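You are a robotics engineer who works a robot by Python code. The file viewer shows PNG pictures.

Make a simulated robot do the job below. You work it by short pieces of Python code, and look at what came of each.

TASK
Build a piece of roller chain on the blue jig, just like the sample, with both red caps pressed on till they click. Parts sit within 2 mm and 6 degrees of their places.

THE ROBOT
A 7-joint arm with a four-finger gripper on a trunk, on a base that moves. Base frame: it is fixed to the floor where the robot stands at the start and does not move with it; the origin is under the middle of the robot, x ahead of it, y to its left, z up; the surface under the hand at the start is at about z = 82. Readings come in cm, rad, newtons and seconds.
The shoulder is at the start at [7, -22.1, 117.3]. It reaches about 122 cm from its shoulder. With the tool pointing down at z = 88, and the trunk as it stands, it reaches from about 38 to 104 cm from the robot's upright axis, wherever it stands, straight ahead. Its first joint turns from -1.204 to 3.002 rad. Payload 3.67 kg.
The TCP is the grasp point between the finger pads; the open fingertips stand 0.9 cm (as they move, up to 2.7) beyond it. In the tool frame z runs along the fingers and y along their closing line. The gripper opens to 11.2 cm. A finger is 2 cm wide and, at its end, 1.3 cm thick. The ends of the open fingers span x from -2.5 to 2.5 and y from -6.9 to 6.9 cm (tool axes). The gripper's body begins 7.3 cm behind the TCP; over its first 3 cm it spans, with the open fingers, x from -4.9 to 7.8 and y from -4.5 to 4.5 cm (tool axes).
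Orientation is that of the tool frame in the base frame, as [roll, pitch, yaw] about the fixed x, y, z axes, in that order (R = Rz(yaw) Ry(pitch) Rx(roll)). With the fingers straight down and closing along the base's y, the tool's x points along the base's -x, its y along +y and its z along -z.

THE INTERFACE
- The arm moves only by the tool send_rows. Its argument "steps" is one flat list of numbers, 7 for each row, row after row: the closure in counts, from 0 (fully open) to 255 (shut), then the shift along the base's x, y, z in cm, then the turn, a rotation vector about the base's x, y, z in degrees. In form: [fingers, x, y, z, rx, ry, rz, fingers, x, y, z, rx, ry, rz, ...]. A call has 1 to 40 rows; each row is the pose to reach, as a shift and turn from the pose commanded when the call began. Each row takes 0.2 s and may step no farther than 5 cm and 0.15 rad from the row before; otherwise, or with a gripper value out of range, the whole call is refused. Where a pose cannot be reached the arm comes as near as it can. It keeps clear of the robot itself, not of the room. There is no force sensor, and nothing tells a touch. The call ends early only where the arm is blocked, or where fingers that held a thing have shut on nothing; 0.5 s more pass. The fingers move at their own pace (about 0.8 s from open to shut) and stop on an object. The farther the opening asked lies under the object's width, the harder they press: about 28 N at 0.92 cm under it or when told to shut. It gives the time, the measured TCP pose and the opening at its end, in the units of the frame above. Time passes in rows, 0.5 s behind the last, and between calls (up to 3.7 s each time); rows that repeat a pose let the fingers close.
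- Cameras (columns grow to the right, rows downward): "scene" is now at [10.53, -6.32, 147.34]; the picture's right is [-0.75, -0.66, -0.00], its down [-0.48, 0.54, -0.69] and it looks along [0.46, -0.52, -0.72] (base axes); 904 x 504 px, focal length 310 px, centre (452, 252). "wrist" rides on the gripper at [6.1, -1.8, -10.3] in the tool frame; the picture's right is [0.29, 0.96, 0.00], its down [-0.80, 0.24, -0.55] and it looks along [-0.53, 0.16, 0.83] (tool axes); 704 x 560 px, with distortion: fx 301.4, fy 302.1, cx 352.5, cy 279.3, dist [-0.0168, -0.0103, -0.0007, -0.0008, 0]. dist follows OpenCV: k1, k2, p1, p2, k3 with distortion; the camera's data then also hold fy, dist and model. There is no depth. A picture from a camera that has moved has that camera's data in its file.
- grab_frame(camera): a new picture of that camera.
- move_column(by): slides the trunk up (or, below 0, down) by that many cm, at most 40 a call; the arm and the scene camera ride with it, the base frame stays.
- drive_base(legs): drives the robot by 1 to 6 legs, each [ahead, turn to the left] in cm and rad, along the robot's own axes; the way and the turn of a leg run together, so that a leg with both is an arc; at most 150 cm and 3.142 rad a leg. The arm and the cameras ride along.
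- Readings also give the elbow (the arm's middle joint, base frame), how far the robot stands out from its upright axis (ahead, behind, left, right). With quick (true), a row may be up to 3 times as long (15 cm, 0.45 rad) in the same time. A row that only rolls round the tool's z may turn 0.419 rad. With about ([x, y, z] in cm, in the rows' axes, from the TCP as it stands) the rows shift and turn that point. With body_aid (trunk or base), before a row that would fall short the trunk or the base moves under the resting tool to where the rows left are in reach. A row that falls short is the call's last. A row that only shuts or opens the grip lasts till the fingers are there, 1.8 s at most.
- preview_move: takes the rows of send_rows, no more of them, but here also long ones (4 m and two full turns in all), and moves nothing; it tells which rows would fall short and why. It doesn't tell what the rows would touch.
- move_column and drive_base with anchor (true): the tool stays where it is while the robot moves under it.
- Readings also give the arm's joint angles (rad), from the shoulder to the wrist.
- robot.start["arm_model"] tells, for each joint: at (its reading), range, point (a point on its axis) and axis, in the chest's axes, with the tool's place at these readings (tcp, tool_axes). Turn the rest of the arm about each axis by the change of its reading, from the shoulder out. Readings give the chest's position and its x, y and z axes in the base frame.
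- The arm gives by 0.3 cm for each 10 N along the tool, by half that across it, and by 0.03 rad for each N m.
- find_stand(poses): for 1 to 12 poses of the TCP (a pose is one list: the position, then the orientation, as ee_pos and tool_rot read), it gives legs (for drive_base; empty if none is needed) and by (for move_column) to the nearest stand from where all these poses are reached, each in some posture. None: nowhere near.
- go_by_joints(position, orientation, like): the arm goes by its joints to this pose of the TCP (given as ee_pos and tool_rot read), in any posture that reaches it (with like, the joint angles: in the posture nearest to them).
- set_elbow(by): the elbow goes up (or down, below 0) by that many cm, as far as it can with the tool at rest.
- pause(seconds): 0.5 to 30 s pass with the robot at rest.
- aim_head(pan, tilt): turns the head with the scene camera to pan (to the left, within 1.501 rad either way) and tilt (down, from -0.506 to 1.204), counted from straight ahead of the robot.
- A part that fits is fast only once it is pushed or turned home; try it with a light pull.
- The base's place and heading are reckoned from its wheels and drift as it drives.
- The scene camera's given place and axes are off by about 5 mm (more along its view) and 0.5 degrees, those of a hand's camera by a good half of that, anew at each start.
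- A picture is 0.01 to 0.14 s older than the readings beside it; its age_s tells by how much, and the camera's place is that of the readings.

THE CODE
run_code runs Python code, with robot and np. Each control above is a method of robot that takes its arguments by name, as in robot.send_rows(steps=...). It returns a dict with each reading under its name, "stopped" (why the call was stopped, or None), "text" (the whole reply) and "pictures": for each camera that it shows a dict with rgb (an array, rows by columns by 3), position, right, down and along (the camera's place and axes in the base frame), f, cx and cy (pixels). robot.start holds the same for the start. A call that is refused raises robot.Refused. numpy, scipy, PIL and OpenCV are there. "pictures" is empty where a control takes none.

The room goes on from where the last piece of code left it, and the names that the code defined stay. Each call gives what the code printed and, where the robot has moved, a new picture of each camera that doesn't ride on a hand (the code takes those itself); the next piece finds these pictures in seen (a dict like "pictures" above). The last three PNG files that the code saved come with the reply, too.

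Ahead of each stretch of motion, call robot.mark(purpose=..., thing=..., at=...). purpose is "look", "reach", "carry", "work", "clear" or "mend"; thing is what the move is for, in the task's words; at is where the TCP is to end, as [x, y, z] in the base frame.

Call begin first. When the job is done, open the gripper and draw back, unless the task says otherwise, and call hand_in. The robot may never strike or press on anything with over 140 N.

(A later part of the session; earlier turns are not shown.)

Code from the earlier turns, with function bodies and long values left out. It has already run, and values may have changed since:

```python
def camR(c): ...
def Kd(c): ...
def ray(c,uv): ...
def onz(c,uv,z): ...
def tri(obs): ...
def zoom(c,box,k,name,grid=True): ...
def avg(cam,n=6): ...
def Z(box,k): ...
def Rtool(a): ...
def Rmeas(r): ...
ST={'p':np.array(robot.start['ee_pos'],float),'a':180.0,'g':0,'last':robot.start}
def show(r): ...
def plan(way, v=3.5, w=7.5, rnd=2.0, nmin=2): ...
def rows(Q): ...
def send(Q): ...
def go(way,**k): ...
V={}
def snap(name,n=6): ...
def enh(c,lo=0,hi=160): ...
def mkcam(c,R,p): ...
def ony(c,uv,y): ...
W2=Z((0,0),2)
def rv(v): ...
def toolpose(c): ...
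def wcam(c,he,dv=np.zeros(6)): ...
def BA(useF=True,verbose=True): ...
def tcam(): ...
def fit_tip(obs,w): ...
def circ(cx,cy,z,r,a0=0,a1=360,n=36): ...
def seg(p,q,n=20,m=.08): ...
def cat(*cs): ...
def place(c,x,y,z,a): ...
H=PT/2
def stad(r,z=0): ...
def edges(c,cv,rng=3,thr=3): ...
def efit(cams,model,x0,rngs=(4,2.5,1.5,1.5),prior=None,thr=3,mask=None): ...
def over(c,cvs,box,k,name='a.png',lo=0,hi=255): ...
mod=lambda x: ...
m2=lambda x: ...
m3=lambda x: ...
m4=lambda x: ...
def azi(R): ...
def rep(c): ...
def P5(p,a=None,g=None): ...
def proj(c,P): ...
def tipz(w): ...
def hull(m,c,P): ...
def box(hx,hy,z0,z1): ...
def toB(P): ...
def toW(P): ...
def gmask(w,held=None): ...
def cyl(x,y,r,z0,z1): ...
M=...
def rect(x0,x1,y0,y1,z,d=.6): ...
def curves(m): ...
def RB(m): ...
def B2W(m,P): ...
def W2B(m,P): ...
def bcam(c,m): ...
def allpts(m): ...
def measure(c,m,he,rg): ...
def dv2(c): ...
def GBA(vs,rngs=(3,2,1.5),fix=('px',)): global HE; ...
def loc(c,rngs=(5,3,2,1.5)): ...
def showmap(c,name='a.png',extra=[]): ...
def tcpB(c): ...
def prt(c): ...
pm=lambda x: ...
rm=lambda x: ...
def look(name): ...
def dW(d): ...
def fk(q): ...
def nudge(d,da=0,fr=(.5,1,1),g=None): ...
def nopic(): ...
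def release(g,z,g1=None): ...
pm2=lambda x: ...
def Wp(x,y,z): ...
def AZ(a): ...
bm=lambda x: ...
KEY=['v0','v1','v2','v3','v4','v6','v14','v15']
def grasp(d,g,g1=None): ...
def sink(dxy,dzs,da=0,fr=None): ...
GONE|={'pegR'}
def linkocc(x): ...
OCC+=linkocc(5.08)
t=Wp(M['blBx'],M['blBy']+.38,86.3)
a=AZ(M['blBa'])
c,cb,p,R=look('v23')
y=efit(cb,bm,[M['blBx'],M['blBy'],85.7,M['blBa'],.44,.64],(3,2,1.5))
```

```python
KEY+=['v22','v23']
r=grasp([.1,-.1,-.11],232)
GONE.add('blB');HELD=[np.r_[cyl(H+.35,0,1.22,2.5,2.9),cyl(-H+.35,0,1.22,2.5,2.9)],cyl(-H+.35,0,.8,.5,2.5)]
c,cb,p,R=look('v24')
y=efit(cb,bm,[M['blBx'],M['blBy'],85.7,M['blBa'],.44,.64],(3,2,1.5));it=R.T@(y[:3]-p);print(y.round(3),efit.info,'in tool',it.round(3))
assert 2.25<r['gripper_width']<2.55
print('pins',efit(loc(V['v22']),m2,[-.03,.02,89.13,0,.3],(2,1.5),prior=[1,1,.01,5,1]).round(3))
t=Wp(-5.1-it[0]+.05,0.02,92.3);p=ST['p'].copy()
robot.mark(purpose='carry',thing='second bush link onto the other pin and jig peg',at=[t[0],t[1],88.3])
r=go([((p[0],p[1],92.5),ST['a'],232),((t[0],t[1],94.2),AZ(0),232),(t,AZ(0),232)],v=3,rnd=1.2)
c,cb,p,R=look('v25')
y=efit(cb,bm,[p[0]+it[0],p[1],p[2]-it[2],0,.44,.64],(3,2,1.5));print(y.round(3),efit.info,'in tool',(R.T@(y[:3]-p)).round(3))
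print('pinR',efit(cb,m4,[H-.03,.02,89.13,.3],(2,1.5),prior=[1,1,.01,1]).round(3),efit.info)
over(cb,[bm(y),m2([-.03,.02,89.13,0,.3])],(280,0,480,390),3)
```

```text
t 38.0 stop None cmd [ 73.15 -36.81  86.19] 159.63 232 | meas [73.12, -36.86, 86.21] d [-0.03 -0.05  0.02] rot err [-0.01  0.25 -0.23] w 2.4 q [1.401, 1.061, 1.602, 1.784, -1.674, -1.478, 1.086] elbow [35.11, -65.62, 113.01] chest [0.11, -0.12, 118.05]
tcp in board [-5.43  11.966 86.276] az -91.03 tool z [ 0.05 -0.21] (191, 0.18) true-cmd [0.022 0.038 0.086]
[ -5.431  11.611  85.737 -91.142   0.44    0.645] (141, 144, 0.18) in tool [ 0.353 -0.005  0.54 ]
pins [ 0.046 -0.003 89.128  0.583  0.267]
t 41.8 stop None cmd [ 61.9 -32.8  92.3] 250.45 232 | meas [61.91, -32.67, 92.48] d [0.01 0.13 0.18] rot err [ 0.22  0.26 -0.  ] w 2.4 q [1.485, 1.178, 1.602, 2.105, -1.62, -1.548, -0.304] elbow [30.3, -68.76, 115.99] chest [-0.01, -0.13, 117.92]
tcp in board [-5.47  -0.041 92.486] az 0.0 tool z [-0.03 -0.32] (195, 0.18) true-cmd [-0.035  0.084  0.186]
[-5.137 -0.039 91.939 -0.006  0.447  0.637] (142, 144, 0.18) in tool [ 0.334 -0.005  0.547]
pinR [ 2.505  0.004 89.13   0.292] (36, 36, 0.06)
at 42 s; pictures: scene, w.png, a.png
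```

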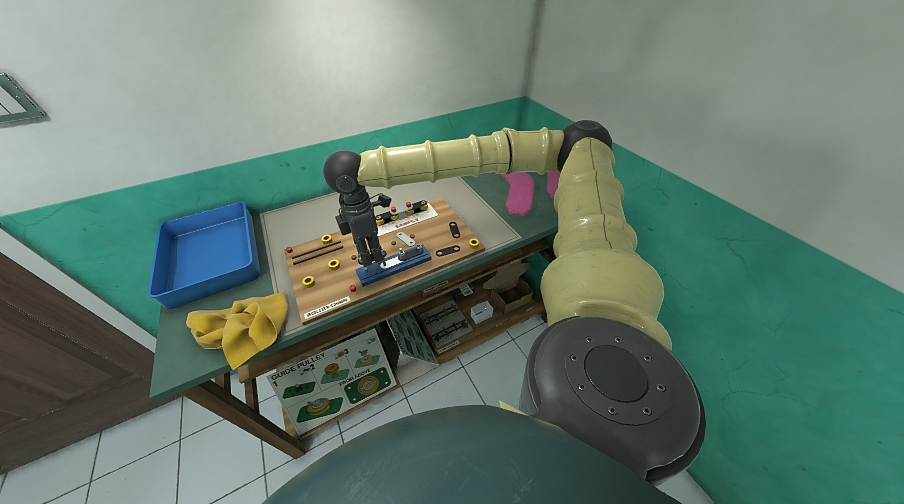

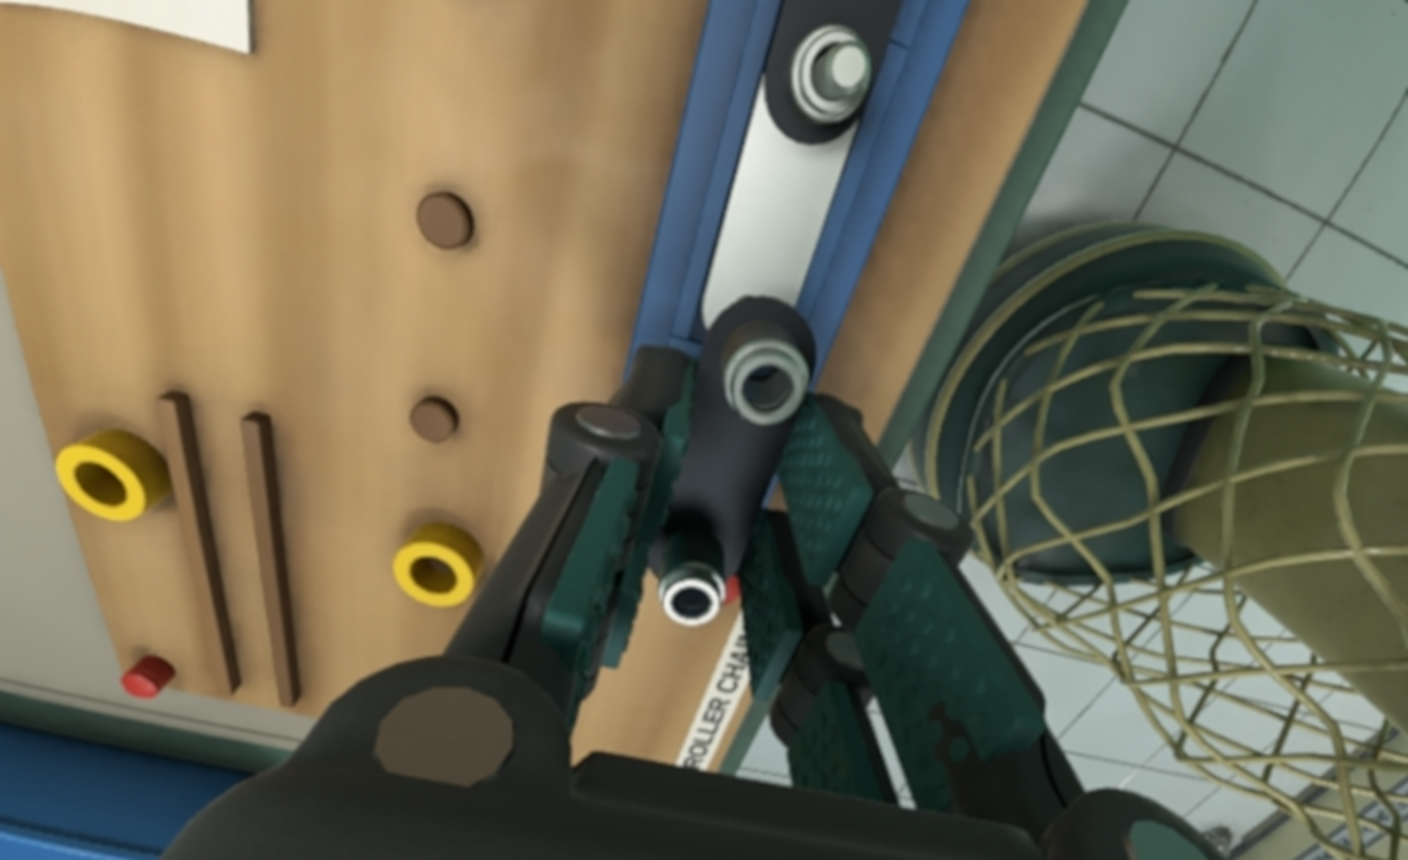

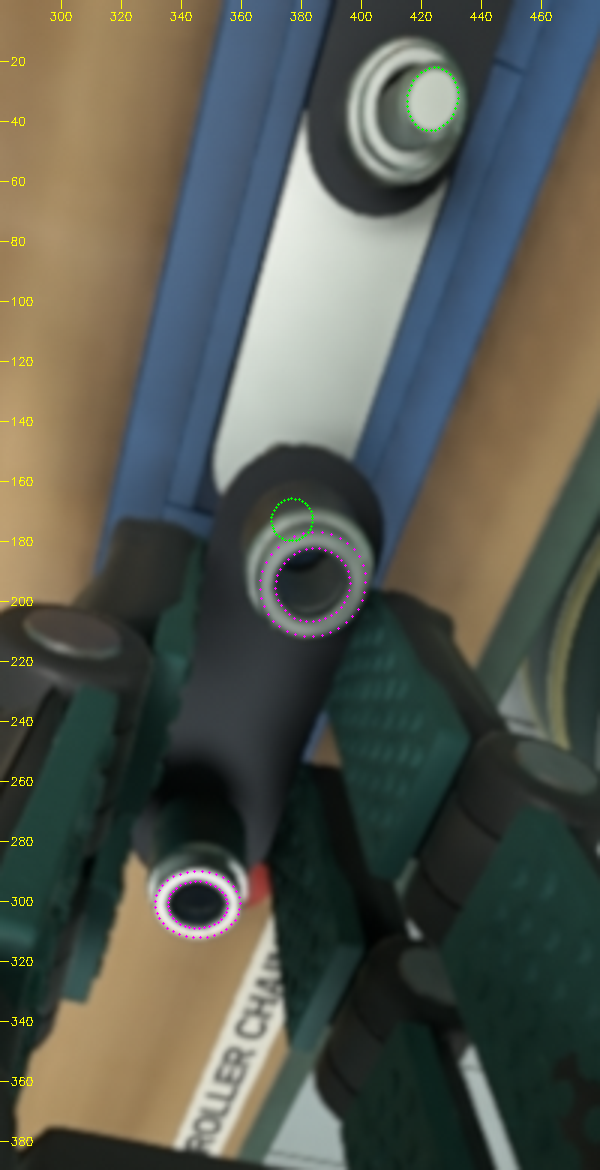

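```python
r=sink([.015,.04],[.15,.35,.6,.95,1.15])
c,cb,p,R=look('v26')
y=efit(cb,bm,[p[0]+it[0],p[1],p[2]-it[2],0,.44,.64],(3,2,1.5));i2=R.T@(y[:3]-p);print(y.round(3),efit.info,'in tool',i2.round(3))
if p[2]-ST['p'][2]<.25 and np.abs(i2-it).max()<.08:
    r=sink([(-5.09-y[0])*.7,-y[1]*.7],[.35,.85,1.25,1.4],0,[.5,.9,1,1])
    c,cb,p,R=look('v27')
    y=efit(cb,bm,[p[0]+it[0],p[1],p[2]-it[2],0,.44,.64],(3,2,1.5));i2=R.T@(y[:3]-p);print(y.round(3),efit.info,'in tool',i2.round(3))
over(cb,[bm(y),m2([-.03,.02,89.13,0,.3])],(280,0,480,390),3);nopic()
```

```text
t 43.1 stop None cmd [ 61.93 -32.83  91.15] 250.45 232 | meas [61.87, -32.77, 91.25] d [-0.06  0.06  0.1 ] rot err [ 0.22  0.26 -0.12] w 2.4 q [1.477, 1.178, 1.587, 2.101, -1.635, -1.529, -0.305] elbow [30.25, -68.56, 115.74] chest [-0.03, -0.13, 117.92]
tcp in board [-5.417  0.004 91.219] az -0.03 tool z [-0.05 -0.28] (189, 0.19) true-cmd [-0.043  0.046  0.069]
[-5.063  0.017 90.696  0.102  0.445  0.646] (139, 144, 0.23) in tool [ 0.354 -0.016  0.522]
t 44.2 stop None cmd [ 61.93 -32.81  89.75] 250.45 232 | meas [61.92, -32.7, 89.64] d [-0.01  0.11 -0.11] rot err [ 0.18  0.16 -0.12] w 2.4 q [1.464, 1.175, 1.569, 2.1, -1.653, -1.506, -0.302] elbow [30.3, -68.72, 115.36] chest [-0.02, -0.14, 117.92]
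tcp in board [-5.47  -0.059 89.759] az -0.03 tool z [-0.04 -0.23] (174, 0.18) true-cmd [-0.079  0.096  0.009]
[-5.104 -0.036 89.253  0.242  0.444  0.651] (136, 144, 0.17) in tool [ 0.367 -0.025  0.506]
at 44 s; pictures: scene, a.png
```

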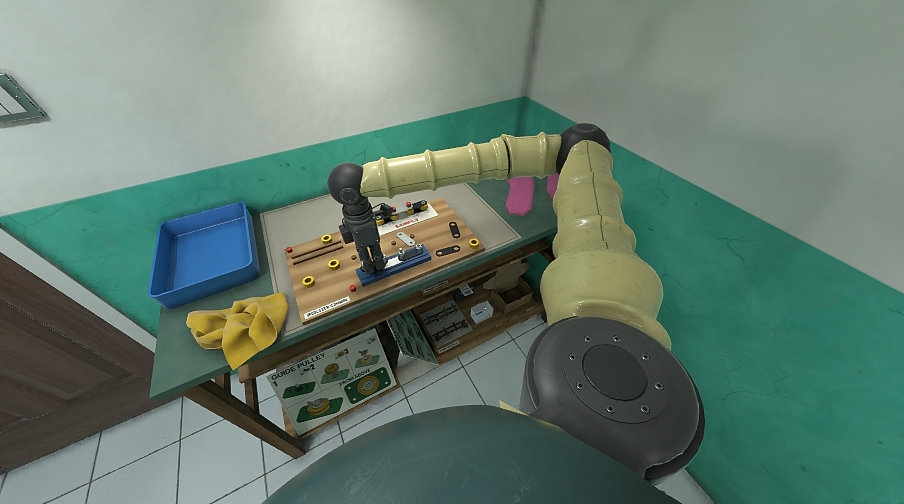

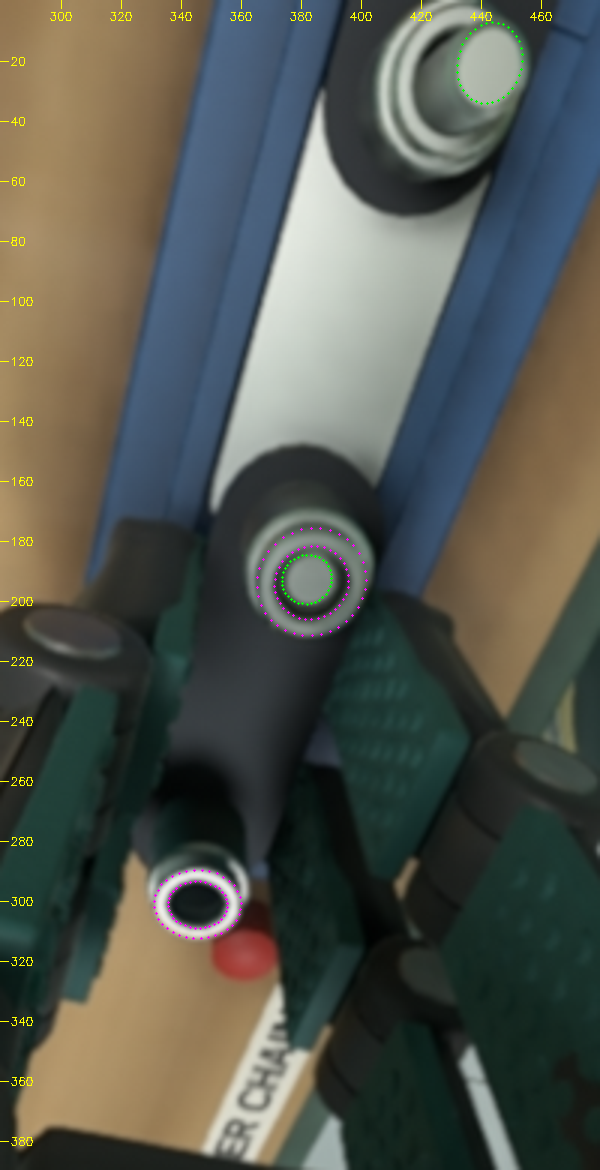

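```python
r=sink([.01,.03],[.15,.4,.9,1.35,1.53])
c,cb,p,R=look('v28')
y=efit(cb,bm,[p[0]+it[0],p[1],p[2]-it[2],0,.44,.64],(3,2,1.5));i2=R.T@(y[:3]-p);print(y.round(3),efit.info,'in tool',i2.round(3))
```

```text
t 45.6 stop None cmd [ 61.95 -32.83  88.22] 250.45 232 | meas [61.87, -32.71, 88.34] d [-0.08  0.12  0.12] rot err [ 0.18  0.16 -0.12] w 2.4 q [1.438, 1.175, 1.571, 2.096, -1.674, -1.492, -0.302] elbow [30.29, -68.76, 114.84] chest [0.07, -0.09, 117.74]
tcp in board [-5.412 -0.035 88.31 ] az -0.1 tool z [-0.06 -0.25] (149, 0.14) true-cmd [-0.1    0.053  0.09 ]
[-5.08  -0.021 87.772  0.194  0.454  0.627] (130, 144, 0.31) in tool [ 0.333 -0.018  0.538]
at 46 s; pictures: scene, w.png
```

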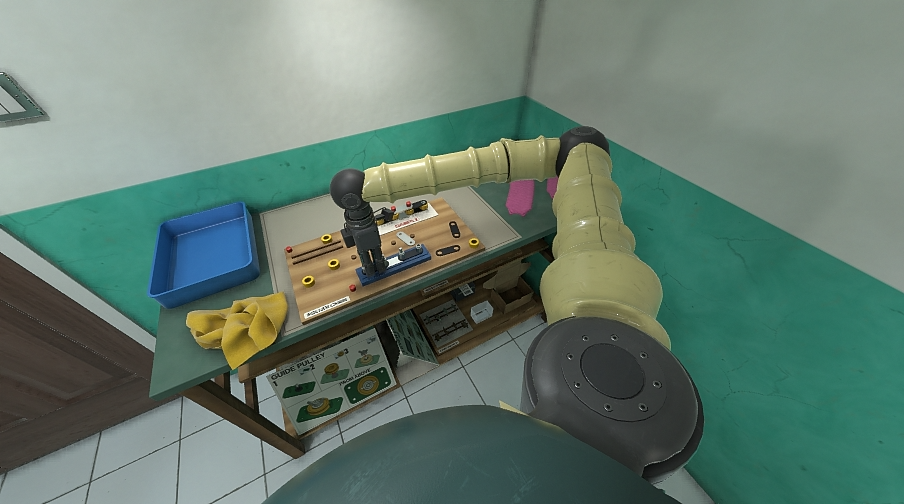

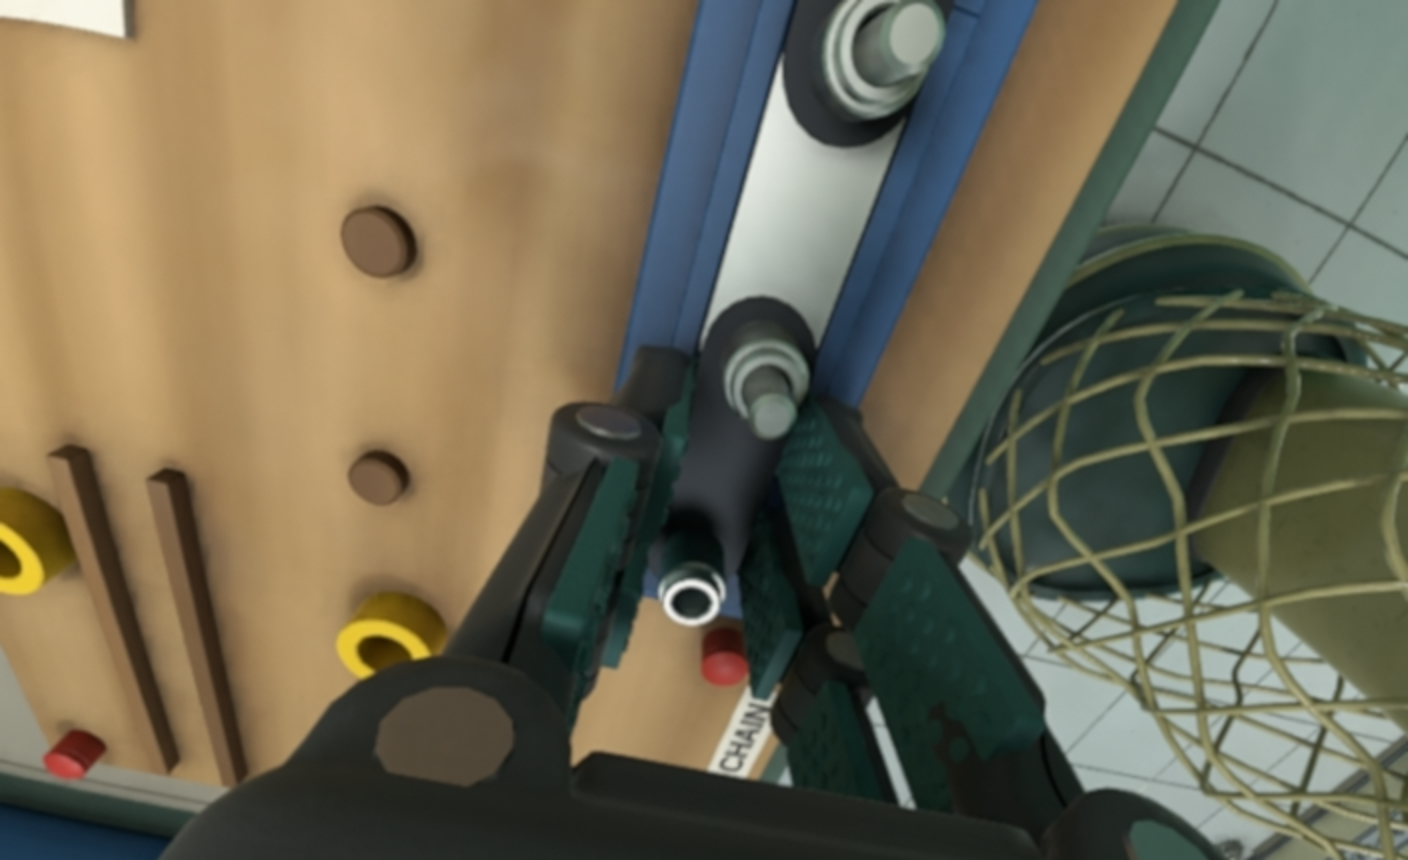

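```python
robot.mark(purpose='clear',thing='second bush link on the blue jig',at=[*ST['p'][:2],92.6])
r=release(158,92.6,190);HELD=None
GONE|={'pegL'};OCC+=linkocc(-5.08)
c,cb,p,R=look('v29')
y=efit(cb,bm,[-5.08,0,87.72,0,.44,.64],(3,2,1.5));print(y.round(3),efit.info)
over(cb,[bm(y),m2([-.03,.02,89.13,0,.3])],(280,0,480,330),4)
KEY+=['v29'];GBA(KEY);print({k:round(float(x),3) for k,x in M.items()})
for nm,uv1,uv2 in [('railA',W2(157,397),W2(48,456)),('railA2',W2(173,401),W2(68,460)),('railB',W2(241,417),W2(148,479))]:
    print(nm,tri([(loc(V['v25']),np.array(uv1)),(loc(V['v28']),np.array(uv2))]))
rm=lambda x:cat(circ(*x[:4]),circ(*x[:3],x[4]))
t=Wp(M['rollMx'],M['rollMy'],86.45);a=AZ(0)
robot.mark(purpose='reach',thing='first yellow roller',at=t.tolist())
r=go([((t[0],t[1],91.5),a,158),(t,a,158)],v=3,rnd=2)
c,cb,p,R=look('v30')
y=efit(cb,rm,[M['rollMx'],M['rollMy'],M['rz'],1.416,.835],(3,2,1.5),prior=[1,1,.01,1,1]);print(y.round(3),efit.info,'in tool',(R.T@(y[:3]-p)).round(3))
```

```text
t 47.7 stop None cmd [ 61.95 -32.83  92.6 ] 250.45 158 | meas [61.79, -32.65, 92.5] d [-0.16  0.18 -0.1 ] rot err [ 0.18  0.16 -0.12] w 4.26 q [1.471, 1.18, 1.614, 2.107, -1.625, -1.55, -0.302] elbow [30.01, -68.82, 115.97] chest [0.05, -0.17, 118.01]
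tcp in board [-5.431 -0.169 92.465] az -0.1 tool z [-0.06 -0.23] (245, 0.17) true-cmd [-0.221  0.115 -0.134]
[-5.148 -0.073 87.615 -0.389  0.438  0.652] (134, 144, 0.17)
HE [-0.053 -0.251  0.038 -0.089 -0.328  0.107] sd [0.018 0.015 0.039 0.027 0.029 0.056] med res px 0.1565258901795676
{'x0': 60.09, 'y0': -37.861, 'az': 250.499, 'tx': 0.026, 'ty': 0.023, 'jx': 9.99, 'jy': 2.781, 'jz': 84.846, 'bx0': 3.837, 'bx1': 9.386, 'by': 1.748, 'bz': 85.325, 'pz': 86.744, 'pr': 0.299, 'px': 7.62, 'dx': -0.001, 'dp': 5.989, 'dy': 8.493, 'dz': 83.965, 'dr': 0.692, 'cx0': -0.517, 'cx1': 20.476, 'cy0': 13.601, 'cy1': 21.048, 'cz': 83.589, 'ex0': -25.923, 'ex1': 25.902, 'ey0': -5.971, 'ey1': 21.928, 'ez': 83.299, 'rz': 84.754, 'ro': 1.417, 'ri': 0.829, 'kz': 84.533, 'kr': 0.741, 'hz': 85.65, 'ho': 0.6, 'hi': 0.417, 'iz': 83.66, 'oz': 83.745, 'ir': 0.695, 'orr': 0.408, 'sr': 1.209, 'rollRx': 23.364, 'rollRy': -3.615, 'rollMx': -14.569, 'rollMy': 7.888, 'rollLx': -21.848, 'rollLy': 5.14, 'rollFx': -13.949, 'rollFy': 19.025, 'capNx': -12.352, 'capNy': -2.409, 'capFx': -24.495, 'capFy': 20.117, 'ipAx': 15.61, 'ipAy': -2.054, 'ipAa': -367.848, 'ipBx': 21.658, 'ipBy': 4.952, 'ipBa': -106.062, 'opx': 6.802, 'opy': 8.419, 'opa': -73.89, 'blAx': 16.426, 'blAy': 4.645, 'blAa': -84.596, 'blBx': -5.471, 'blBy': 11.662, 'blBa': -90.732}
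railA (array([-10.48514539,  16.97447695,  84.1293386 ]), [array([0.3, 0.3]), array([-0.3, -0.3])])
railA2 (array([-10.58412685,  16.61023497,  83.96415899]), [array([0.3, 0.3]), array([-0.4, -0.4])])
railB (array([-10.45408586,  14.38413367,  84.12547281]), [array([0.4, 0.4]), array([-0.5, -0.4])])
t 49.6 stop None cmd [ 72.39 -26.76  86.46] 250.5 158 | meas [72.39, -26.52, 86.59] d [0.   0.24 0.13] rot err [ 0.22  0.26 -0.16] w 4.26 q [1.426, 0.941, 1.578, 1.845, -1.679, -1.489, -0.321] elbow [40.09, -62.17, 113.32] chest [0.06, -0.19, 118.05]
tcp in board [-14.685   7.894  86.591] az -0.15 tool z [ 0.02 -0.32] (267, 0.22) true-cmd [0.045 0.108 0.141]
[-14.58    7.895  84.754   1.405   0.851] (72, 72, 0.11) in tool [ 0.105 -0.011  1.837]
at 50 s; pictures: scene, a.png, w.png
```

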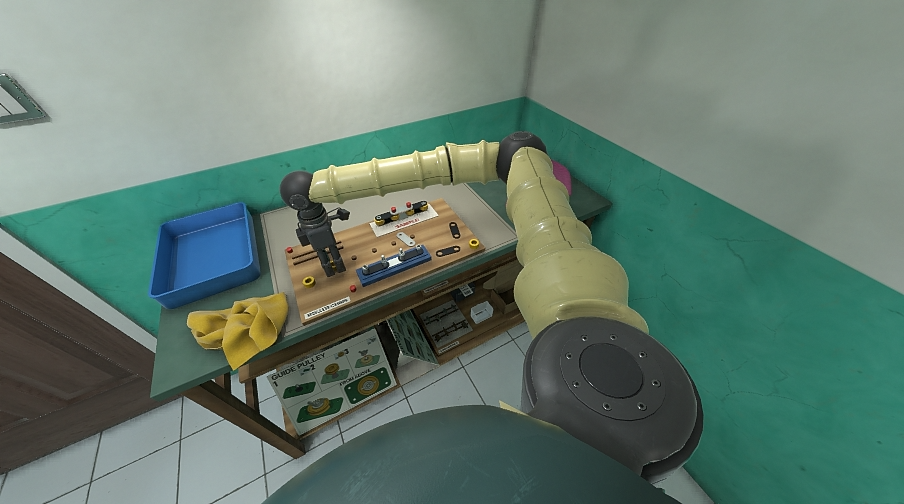

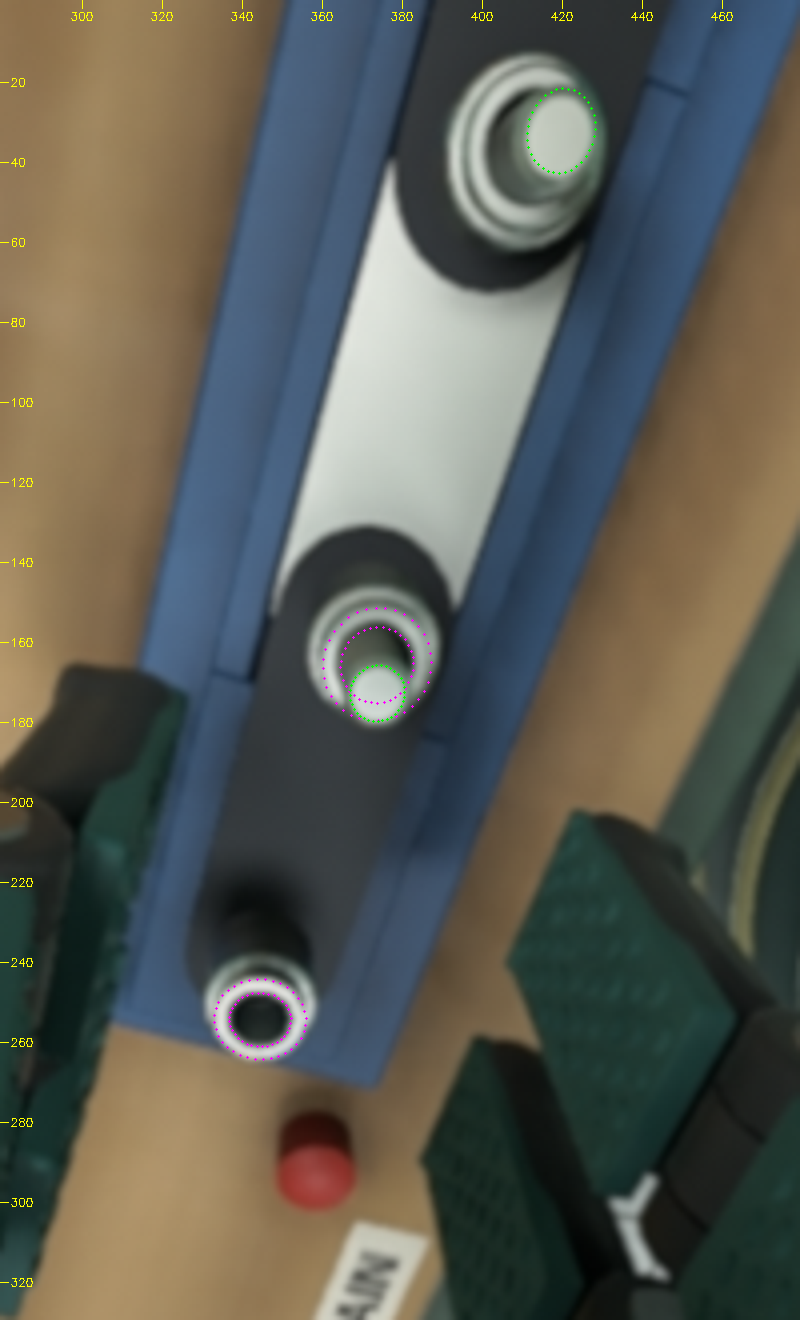

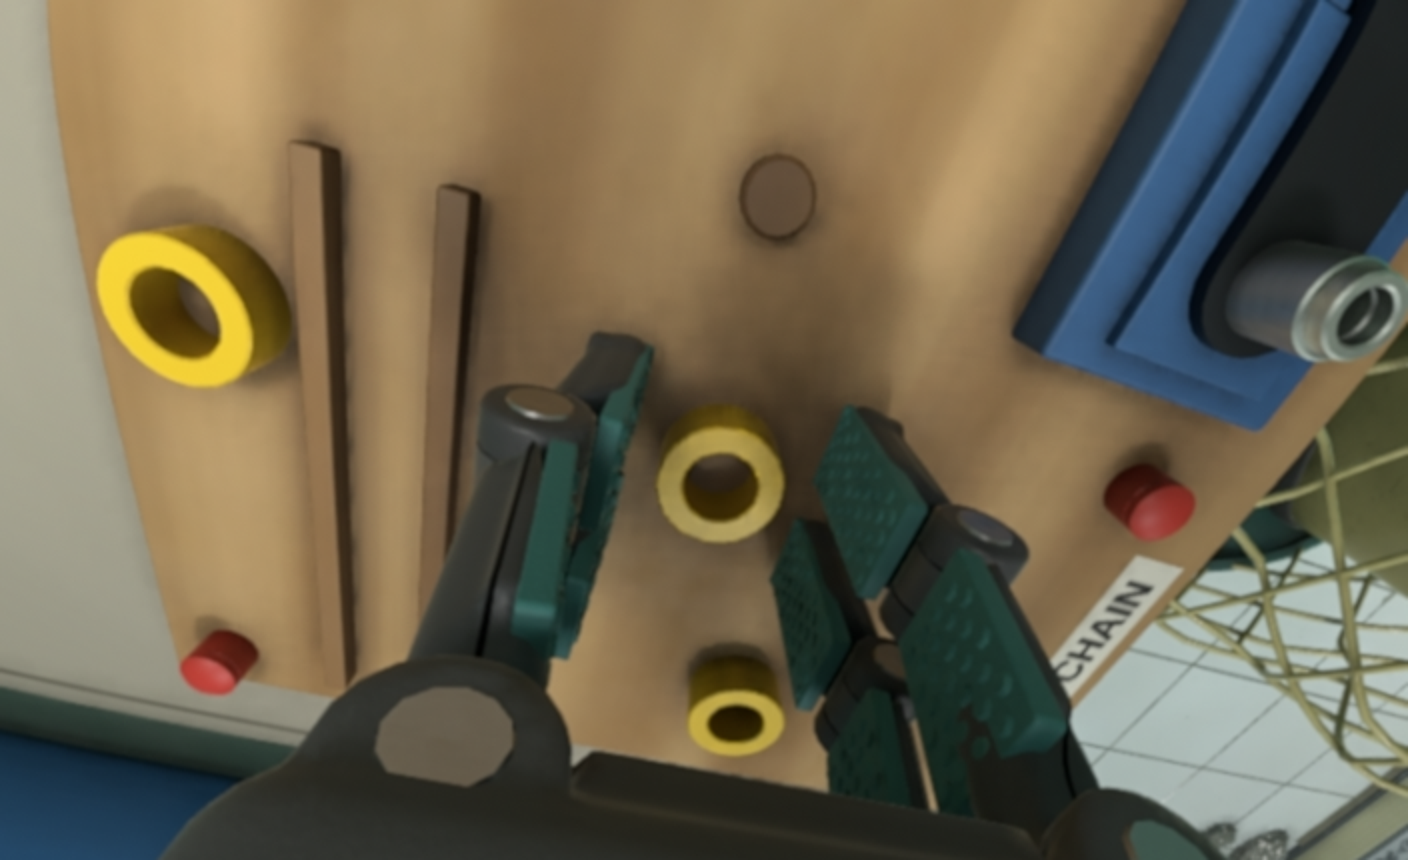

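```python
KEY+=['v30']
def pickroller(name,d,tag):
    global HELD,RZ
    r=grasp(d,225);GONE.add(name);HELD=[cyl(0,0,1.45,1.7,3.4)]
    c,cb,p,R=look(tag)
    y=efit(cb,rm,[p[0],p[1],M['rz'],1.41,.845],(4,2,1.5),prior=[1,1,.01,.02,.02]);it=R.T@(y[:3]-p);print(y.round(3),efit.info,'in tool',it.round(3));RZ=it
    assert 2.4<r['gripper_width']<2.95
    return c,cb,y
def seeroller(tag):
    c,cb,p,R=look(tag);q=p+R@RZ
    y=efit(cb,rm,[*q,1.41,.845],(3,2,1.5),prior=[1,1,.01,.02,.02]);print('roller',y.round(3),efit.info,'in tool',(R.T@(y[:3]-p)).round(3),'bottom',round(y[2]-1.45,2));return c,cb,p,y
def carry(x,y,z,a,zs,ze,rnd=1.5):
    t=Wp(x,y,z);p=ST['p'].copy();g=ST['g']
    return go([((p[0],p[1],zs),ST['a'],g),((t[0],t[1],ze),a,g),(t,a,g)],v=3,rnd=rnd)
c,cb,y=pickroller('rollM',[.07,0,-.02],'v31')
over(cb,[rm(y)],(290,150,450,330),5,'b.png')
TG=np.array([-2.59,-.08])
robot.mark(purpose='carry',thing='first yellow roller onto a bush',at=Wp(*TG,89.0).tolist())
r=carry(TG[0]-RZ[0]+.03,TG[1]+RZ[1]+.06,91.05,AZ(0),93,94)
c,cb,p,y=seeroller('v32')
over(cb,[rm(y),m2([-.03,.0,89.1,0,.3]),bm([-5.13,-.07,87.67,-.39,.64,.78])],(290,150,450,330),5,'a.png')
```

```text
t 51.0 stop None cmd [ 72.36 -26.83  86.44] 250.5 225 | meas [72.4, -26.87, 86.55] d [ 0.04 -0.04  0.11] rot err [-0.07 -0.01 -0.11] w 2.65 q [1.426, 0.944, 1.574, 1.848, -1.686, -1.487, -0.318] elbow [40.01, -62.13, 113.2] chest [0.05, -0.19, 118.05]
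tcp in board [-14.557   7.918  86.597] az -0.16 tool z [0.14 0.08] (199, 0.17) true-cmd [0.047 0.045 0.167]
[-14.604   7.909  84.755   1.42    0.855] (66, 72, 0.2) in tool [-0.052  0.011  1.842]
t 53.4 stop None cmd [ 60.92 -35.5   91.05] 250.5 225 | meas [60.86, -35.36, 90.99] d [-0.06  0.14 -0.06] rot err [-0.08 -0.07 -0.11] w 2.65 q [1.459, 1.23, 1.592, 2.112, -1.649, -1.52, -0.344] elbow [27.59, -69.87, 116.14] chest [-0.04, -0.06, 118.2]
tcp in board [-2.65  -0.036 90.997] az -0.17 tool z [0.13 0.16] (235, 0.15) true-cmd [ 0.022  0.143 -0.053]
roller [-2.709 -0.039 89.154  1.406  0.857] (66, 72, 0.17) in tool [-0.063  0.008  1.842] bottom 87.7
at 53 s; pictures: scene, b.png, w.png, a.png
```

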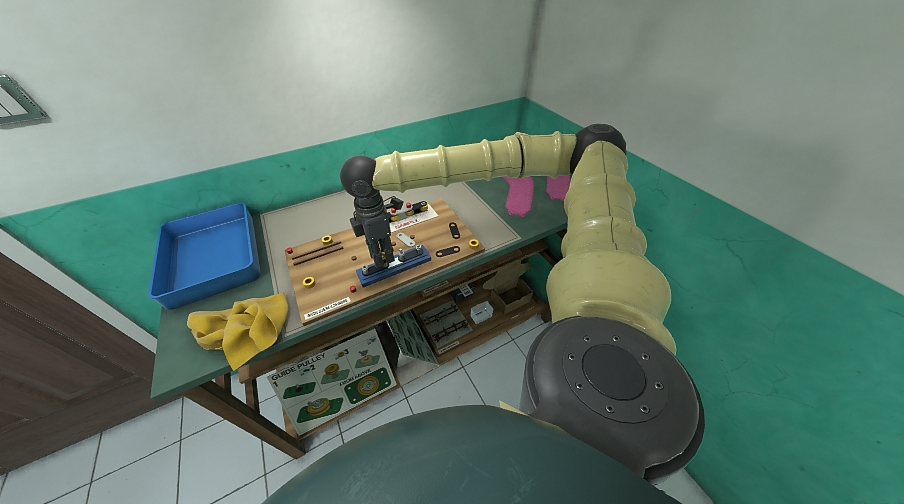

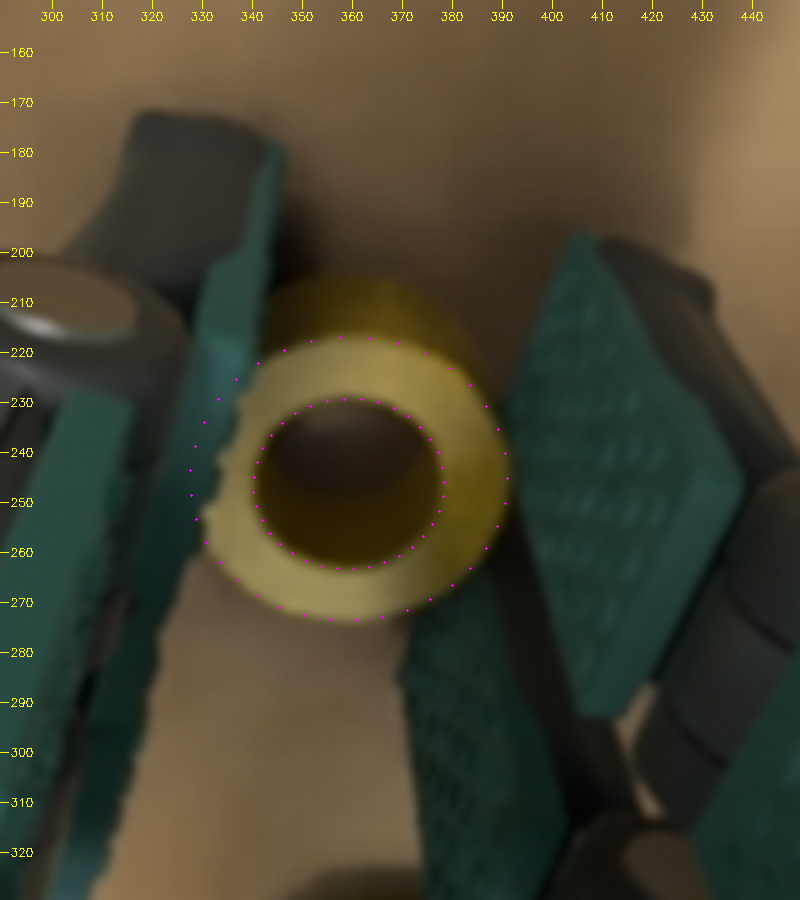

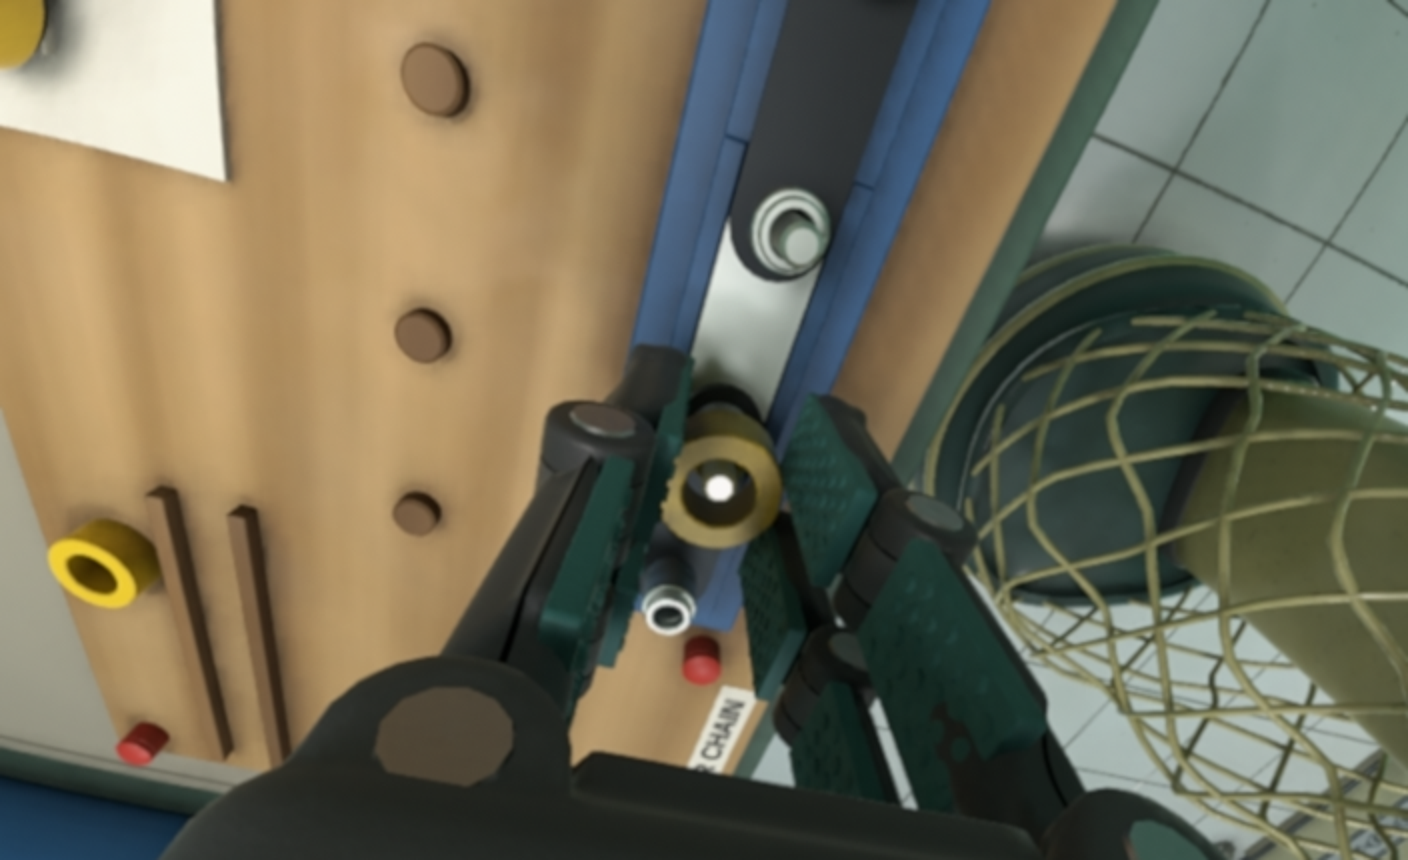

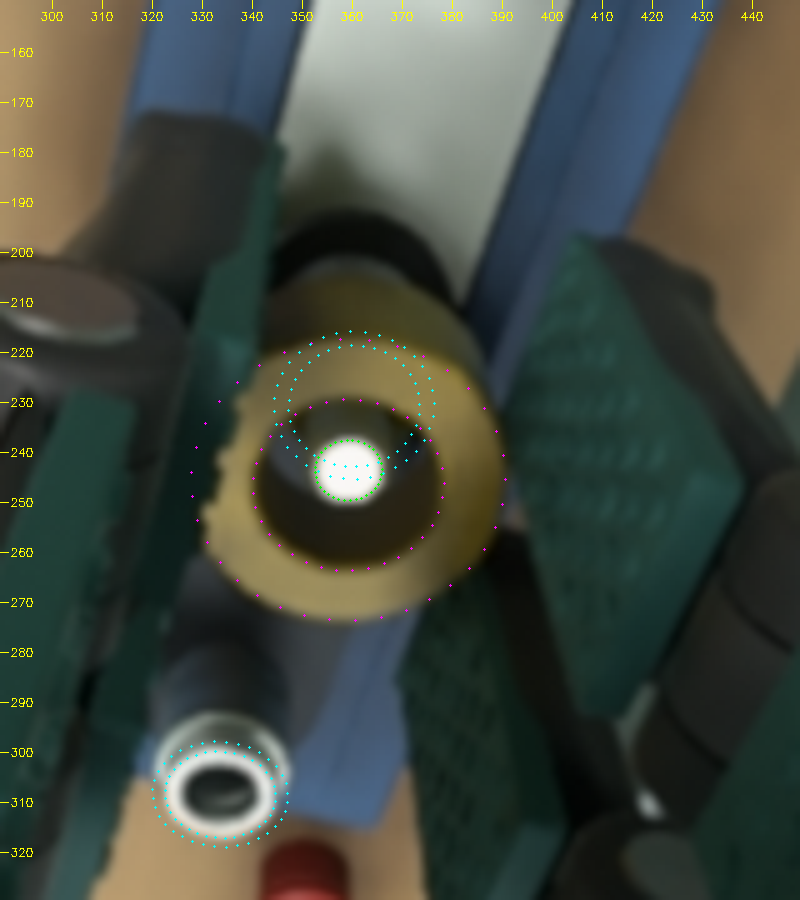

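```python
def seatroller(y,p,tag):
    off=p[2]-ST['p'][2]
    r=sink((TG-y[:2])*.85,[.1,.3,.55,.8],0,[.6,1,1,1])
    c,cb,p,y=seeroller(tag+'a')
    if p[2]-ST['p'][2]<.25:
        dz=y[2]-1.45-85.78+.0
        r=sink((TG-y[:2])*.5,[dz*.3,dz*.75,dz])
        c,cb,p,y=seeroller(tag+'b')
    else: print('BLOCKED')
    over(cb,[rm(y)],(290,150,450,330),5,'a.png');nopic()
    return c,cb,p,y
c,cb,p,y=seatroller(y,p,'v33')
```

```text
t 54.5 stop None cmd [ 60.85 -35.58  90.25] 250.5 225 | meas [60.98, -35.42, 90.46] d [0.13 0.16 0.21] rot err [-0.12  0.01 -0.11] w 2.65 q [1.456, 1.234, 1.585, 2.112, -1.656, -1.51, -0.347] elbow [27.42, -70.25, 115.96] chest [-0.04, -0.05, 118.2]
tcp in board [-2.467 -0.043 90.414] az -0.14 tool z [0.13 0.09] (231, 0.12) true-cmd [0.021 0.056 0.164]
roller [-2.529 -0.051 88.572  1.406  0.856] (64, 72, 0.15) in tool [-0.067  0.011  1.842] bottom 87.12
t 55.3 stop None cmd [ 60.84 -35.55  88.91] 250.5 225 | meas [60.9, -35.33, 89.01] d [0.06 0.22 0.1 ] rot err [-0.12  0.01 -0.11] w 2.65 q [1.447, 1.232, 1.574, 2.11, -1.669, -1.496, -0.346] elbow [27.45, -69.73, 115.46] chest [0.01, 0.01, 117.68]
tcp in board [-2.47  -0.079 89.076] az -0.15 tool z [0.09 0.08] (209, 0.15) true-cmd [-0.008  0.039  0.168]
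roller [-2.534 -0.087 87.233  1.407  0.804] (62, 72, 0.46) in tool [-0.067  0.011  1.843] bottom 85.78
at 55 s; pictures: scene, a.png
```

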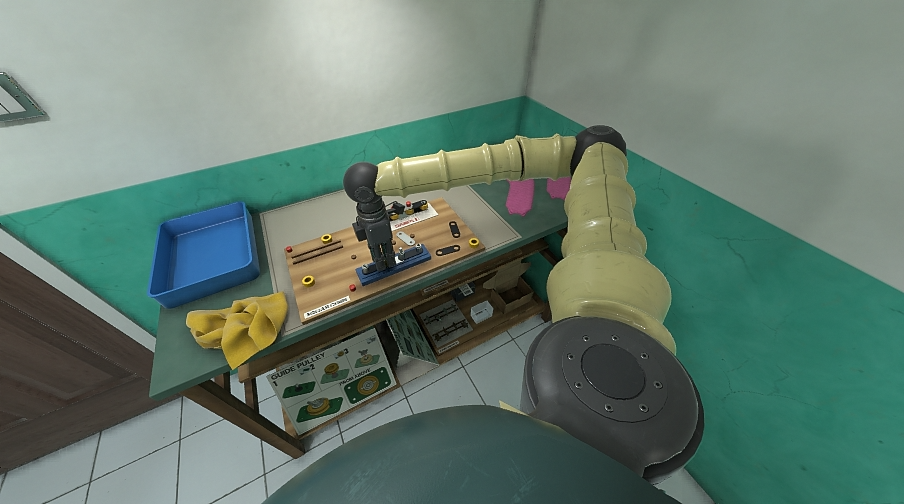

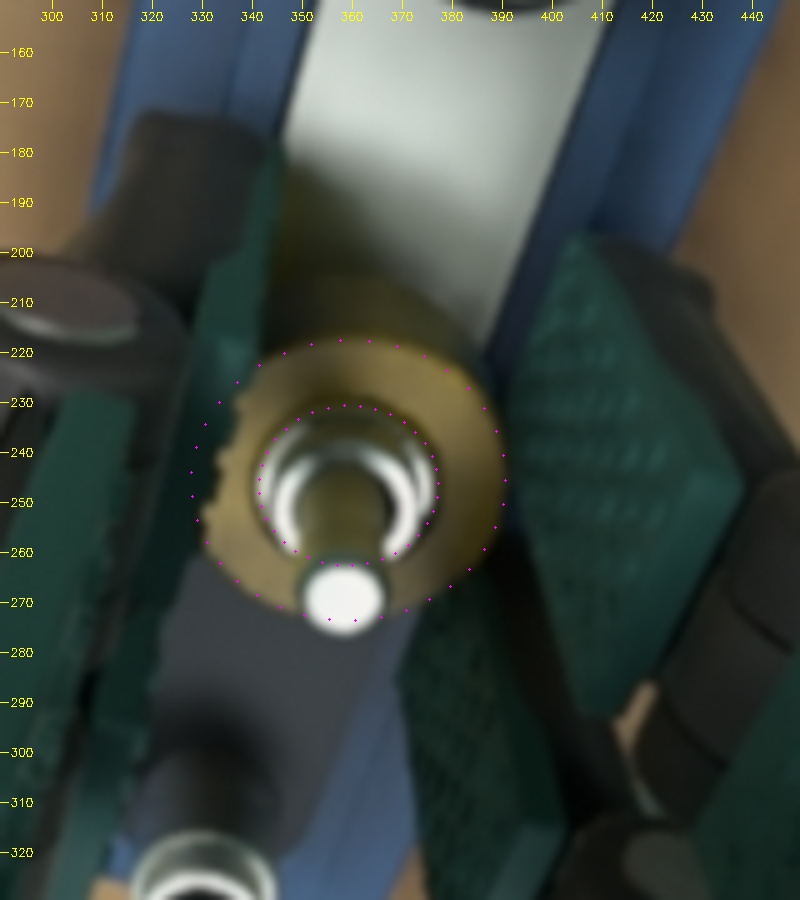

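```python
robot.mark(purpose='clear',thing='first yellow roller on its bush',at=[*ST['p'][:2],92.6])
r=release(158,92.6,183);HELD=None;OCC.append(cyl(-H,0,1.5,85.8,87.3))
c,cb,p,R=look('v34')
b1=lambda x:cat(circ(*x[:3],x[3]),circ(*x[:3],x[4]))
y=efit(cb,b1,[-7.65,-.05,87.66,.44,.645],(3,2,1.5),prior=[1,1,.005,.02,.02]);print('bush',y.round(3),efit.info);TG=y[:2].copy()
y2=efit(cb,m4,[-2.55,-.05,87.2,1.41],(3,2,1.5),prior=[1,1,.005,.02]);print('roller',y2.round(3),efit.info)
over(cb,[b1(y),m4(y2),m2([-.03,.0,89.1,0,.3])],(280,80,480,350),4,'b.png')
t=Wp(M['rollLx']+.11,M['rollLy'],86.45);a=AZ(0)
robot.mark(purpose='reach',thing='second yellow roller',at=t.tolist())
r=go([((t[0],t[1],91.3),a,158),(t,a,158)],v=3,rnd=2)
c,cb,p,R=look('v35')
y=efit(cb,rm,[M['rollLx'],M['rollLy'],M['rz'],1.416,.835],(3,2,1.5),prior=[1,1,.01,1,1]);it=R.T@(y[:3]-p);print(y.round(3),efit.info,'in tool',it.round(3))
assert np.abs(it[:2]).max()<.3
c,cb,y=pickroller('rollL',[(y[0]-p[0]+.05)*.7,(y[1]-p[1])*.7,0],'v36')
robot.mark(purpose='carry',thing='second yellow roller onto a bush',at=Wp(*TG,89.0).tolist())
r=carry(TG[0]-RZ[0]+.08,TG[1]+RZ[1]+.03,91.15,AZ(0),91.5,93.2)
c,cb,p,y=seeroller('v37')
over(cb,[rm(y),m2([-.03,.0,89.1,0,.3]),b1([*TG,87.66,.44,.645])],(290,150,450,330),5,'a.png')
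```

```text
t 57.5 stop None cmd [ 60.84 -35.55  92.6 ] 250.5 158 | meas [60.7, -35.34, 92.63] d [-0.14  0.21  0.03] rot err [-0.01 -0.03 -0.11] w 4.24 q [1.503, 1.237, 1.585, 2.121, -1.618, -1.541, -0.344] elbow [27.52, -69.9, 116.91] chest [0.03, -0.01, 117.67]
tcp in board [-2.493 -0.207 92.623] az -0.15 tool z [0.02 0.05] (269, 0.12) true-cmd [-0.122  0.102  0.024]
bush [-7.634 -0.038 87.66   0.423  0.423] (72, 72, 0.1)
roller [-2.47  -0.076 87.2    1.419] (36, 36, 0.12)
t 60.2 stop None cmd [ 72.19 -19.09  86.46] 250.5 158 | meas [72.14, -19.01, 86.54] d [-0.05  0.08  0.08] rot err [-0.12  0.01 -0.11] w 4.24 q [1.433, 0.831, 1.569, 1.859, -1.691, -1.499, -0.195] elbow [44.7, -58.03, 112.74] chest [0.07, -0.06, 117.83]
tcp in board [-21.792   5.011  86.586] az -0.14 tool z [ 0.08 -0.  ] (118, 0.2) true-cmd [-0.104  0.094  0.136]
[-21.859   5.16   84.754   1.413   0.856] (72, 72, 0.19) in tool [-0.07  -0.149  1.831]
t 61.3 stop None cmd [ 72.29 -19.11  86.46] 250.5 225 | meas [72.37, -18.91, 86.65] d [0.08 0.2  0.19] rot err [ 0.01  0.03 -0.11] w 2.64 q [1.436, 0.829, 1.567, 1.854, -1.688, -1.497, -0.199] elbow [44.51, -57.96, 112.79] chest [0.07, -0.07, 117.83]
tcp in board [-21.863   5.174  86.641] az -0.15 tool z [-0.03 -0.08] (65, 0.15) true-cmd [-0.028  0.13   0.191]
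[-21.873   5.159  84.754   1.411   0.86 ] (67, 72, 0.14) in tool [-0.009  0.013  1.887]
t 63.8 stop None cmd [ 62.61 -30.75  91.15] 250.5 225 | meas [62.52, -30.81, 91.05] d [-0.09 -0.06 -0.1 ] rot err [ 0.1  -0.07 -0.16] w 2.64 q [1.466, 1.138, 1.597, 2.098, -1.644, -1.532, -0.269] elbow [32.09, -67.92, 115.39] chest [0.02, -0.09, 117.96]
tcp in board [-7.518 -0.112 91.076] az -0.15 tool z [-0.05 -0.01] (174, 0.14) true-cmd [-0.119  0.014 -0.074]
roller [-7.537 -0.136 89.189  1.404  0.86 ] (66, 72, 0.19) in tool [-0.017  0.023  1.887] bottom 87.74
at 64 s; pictures: scene, b.png, w.png, a.png
```

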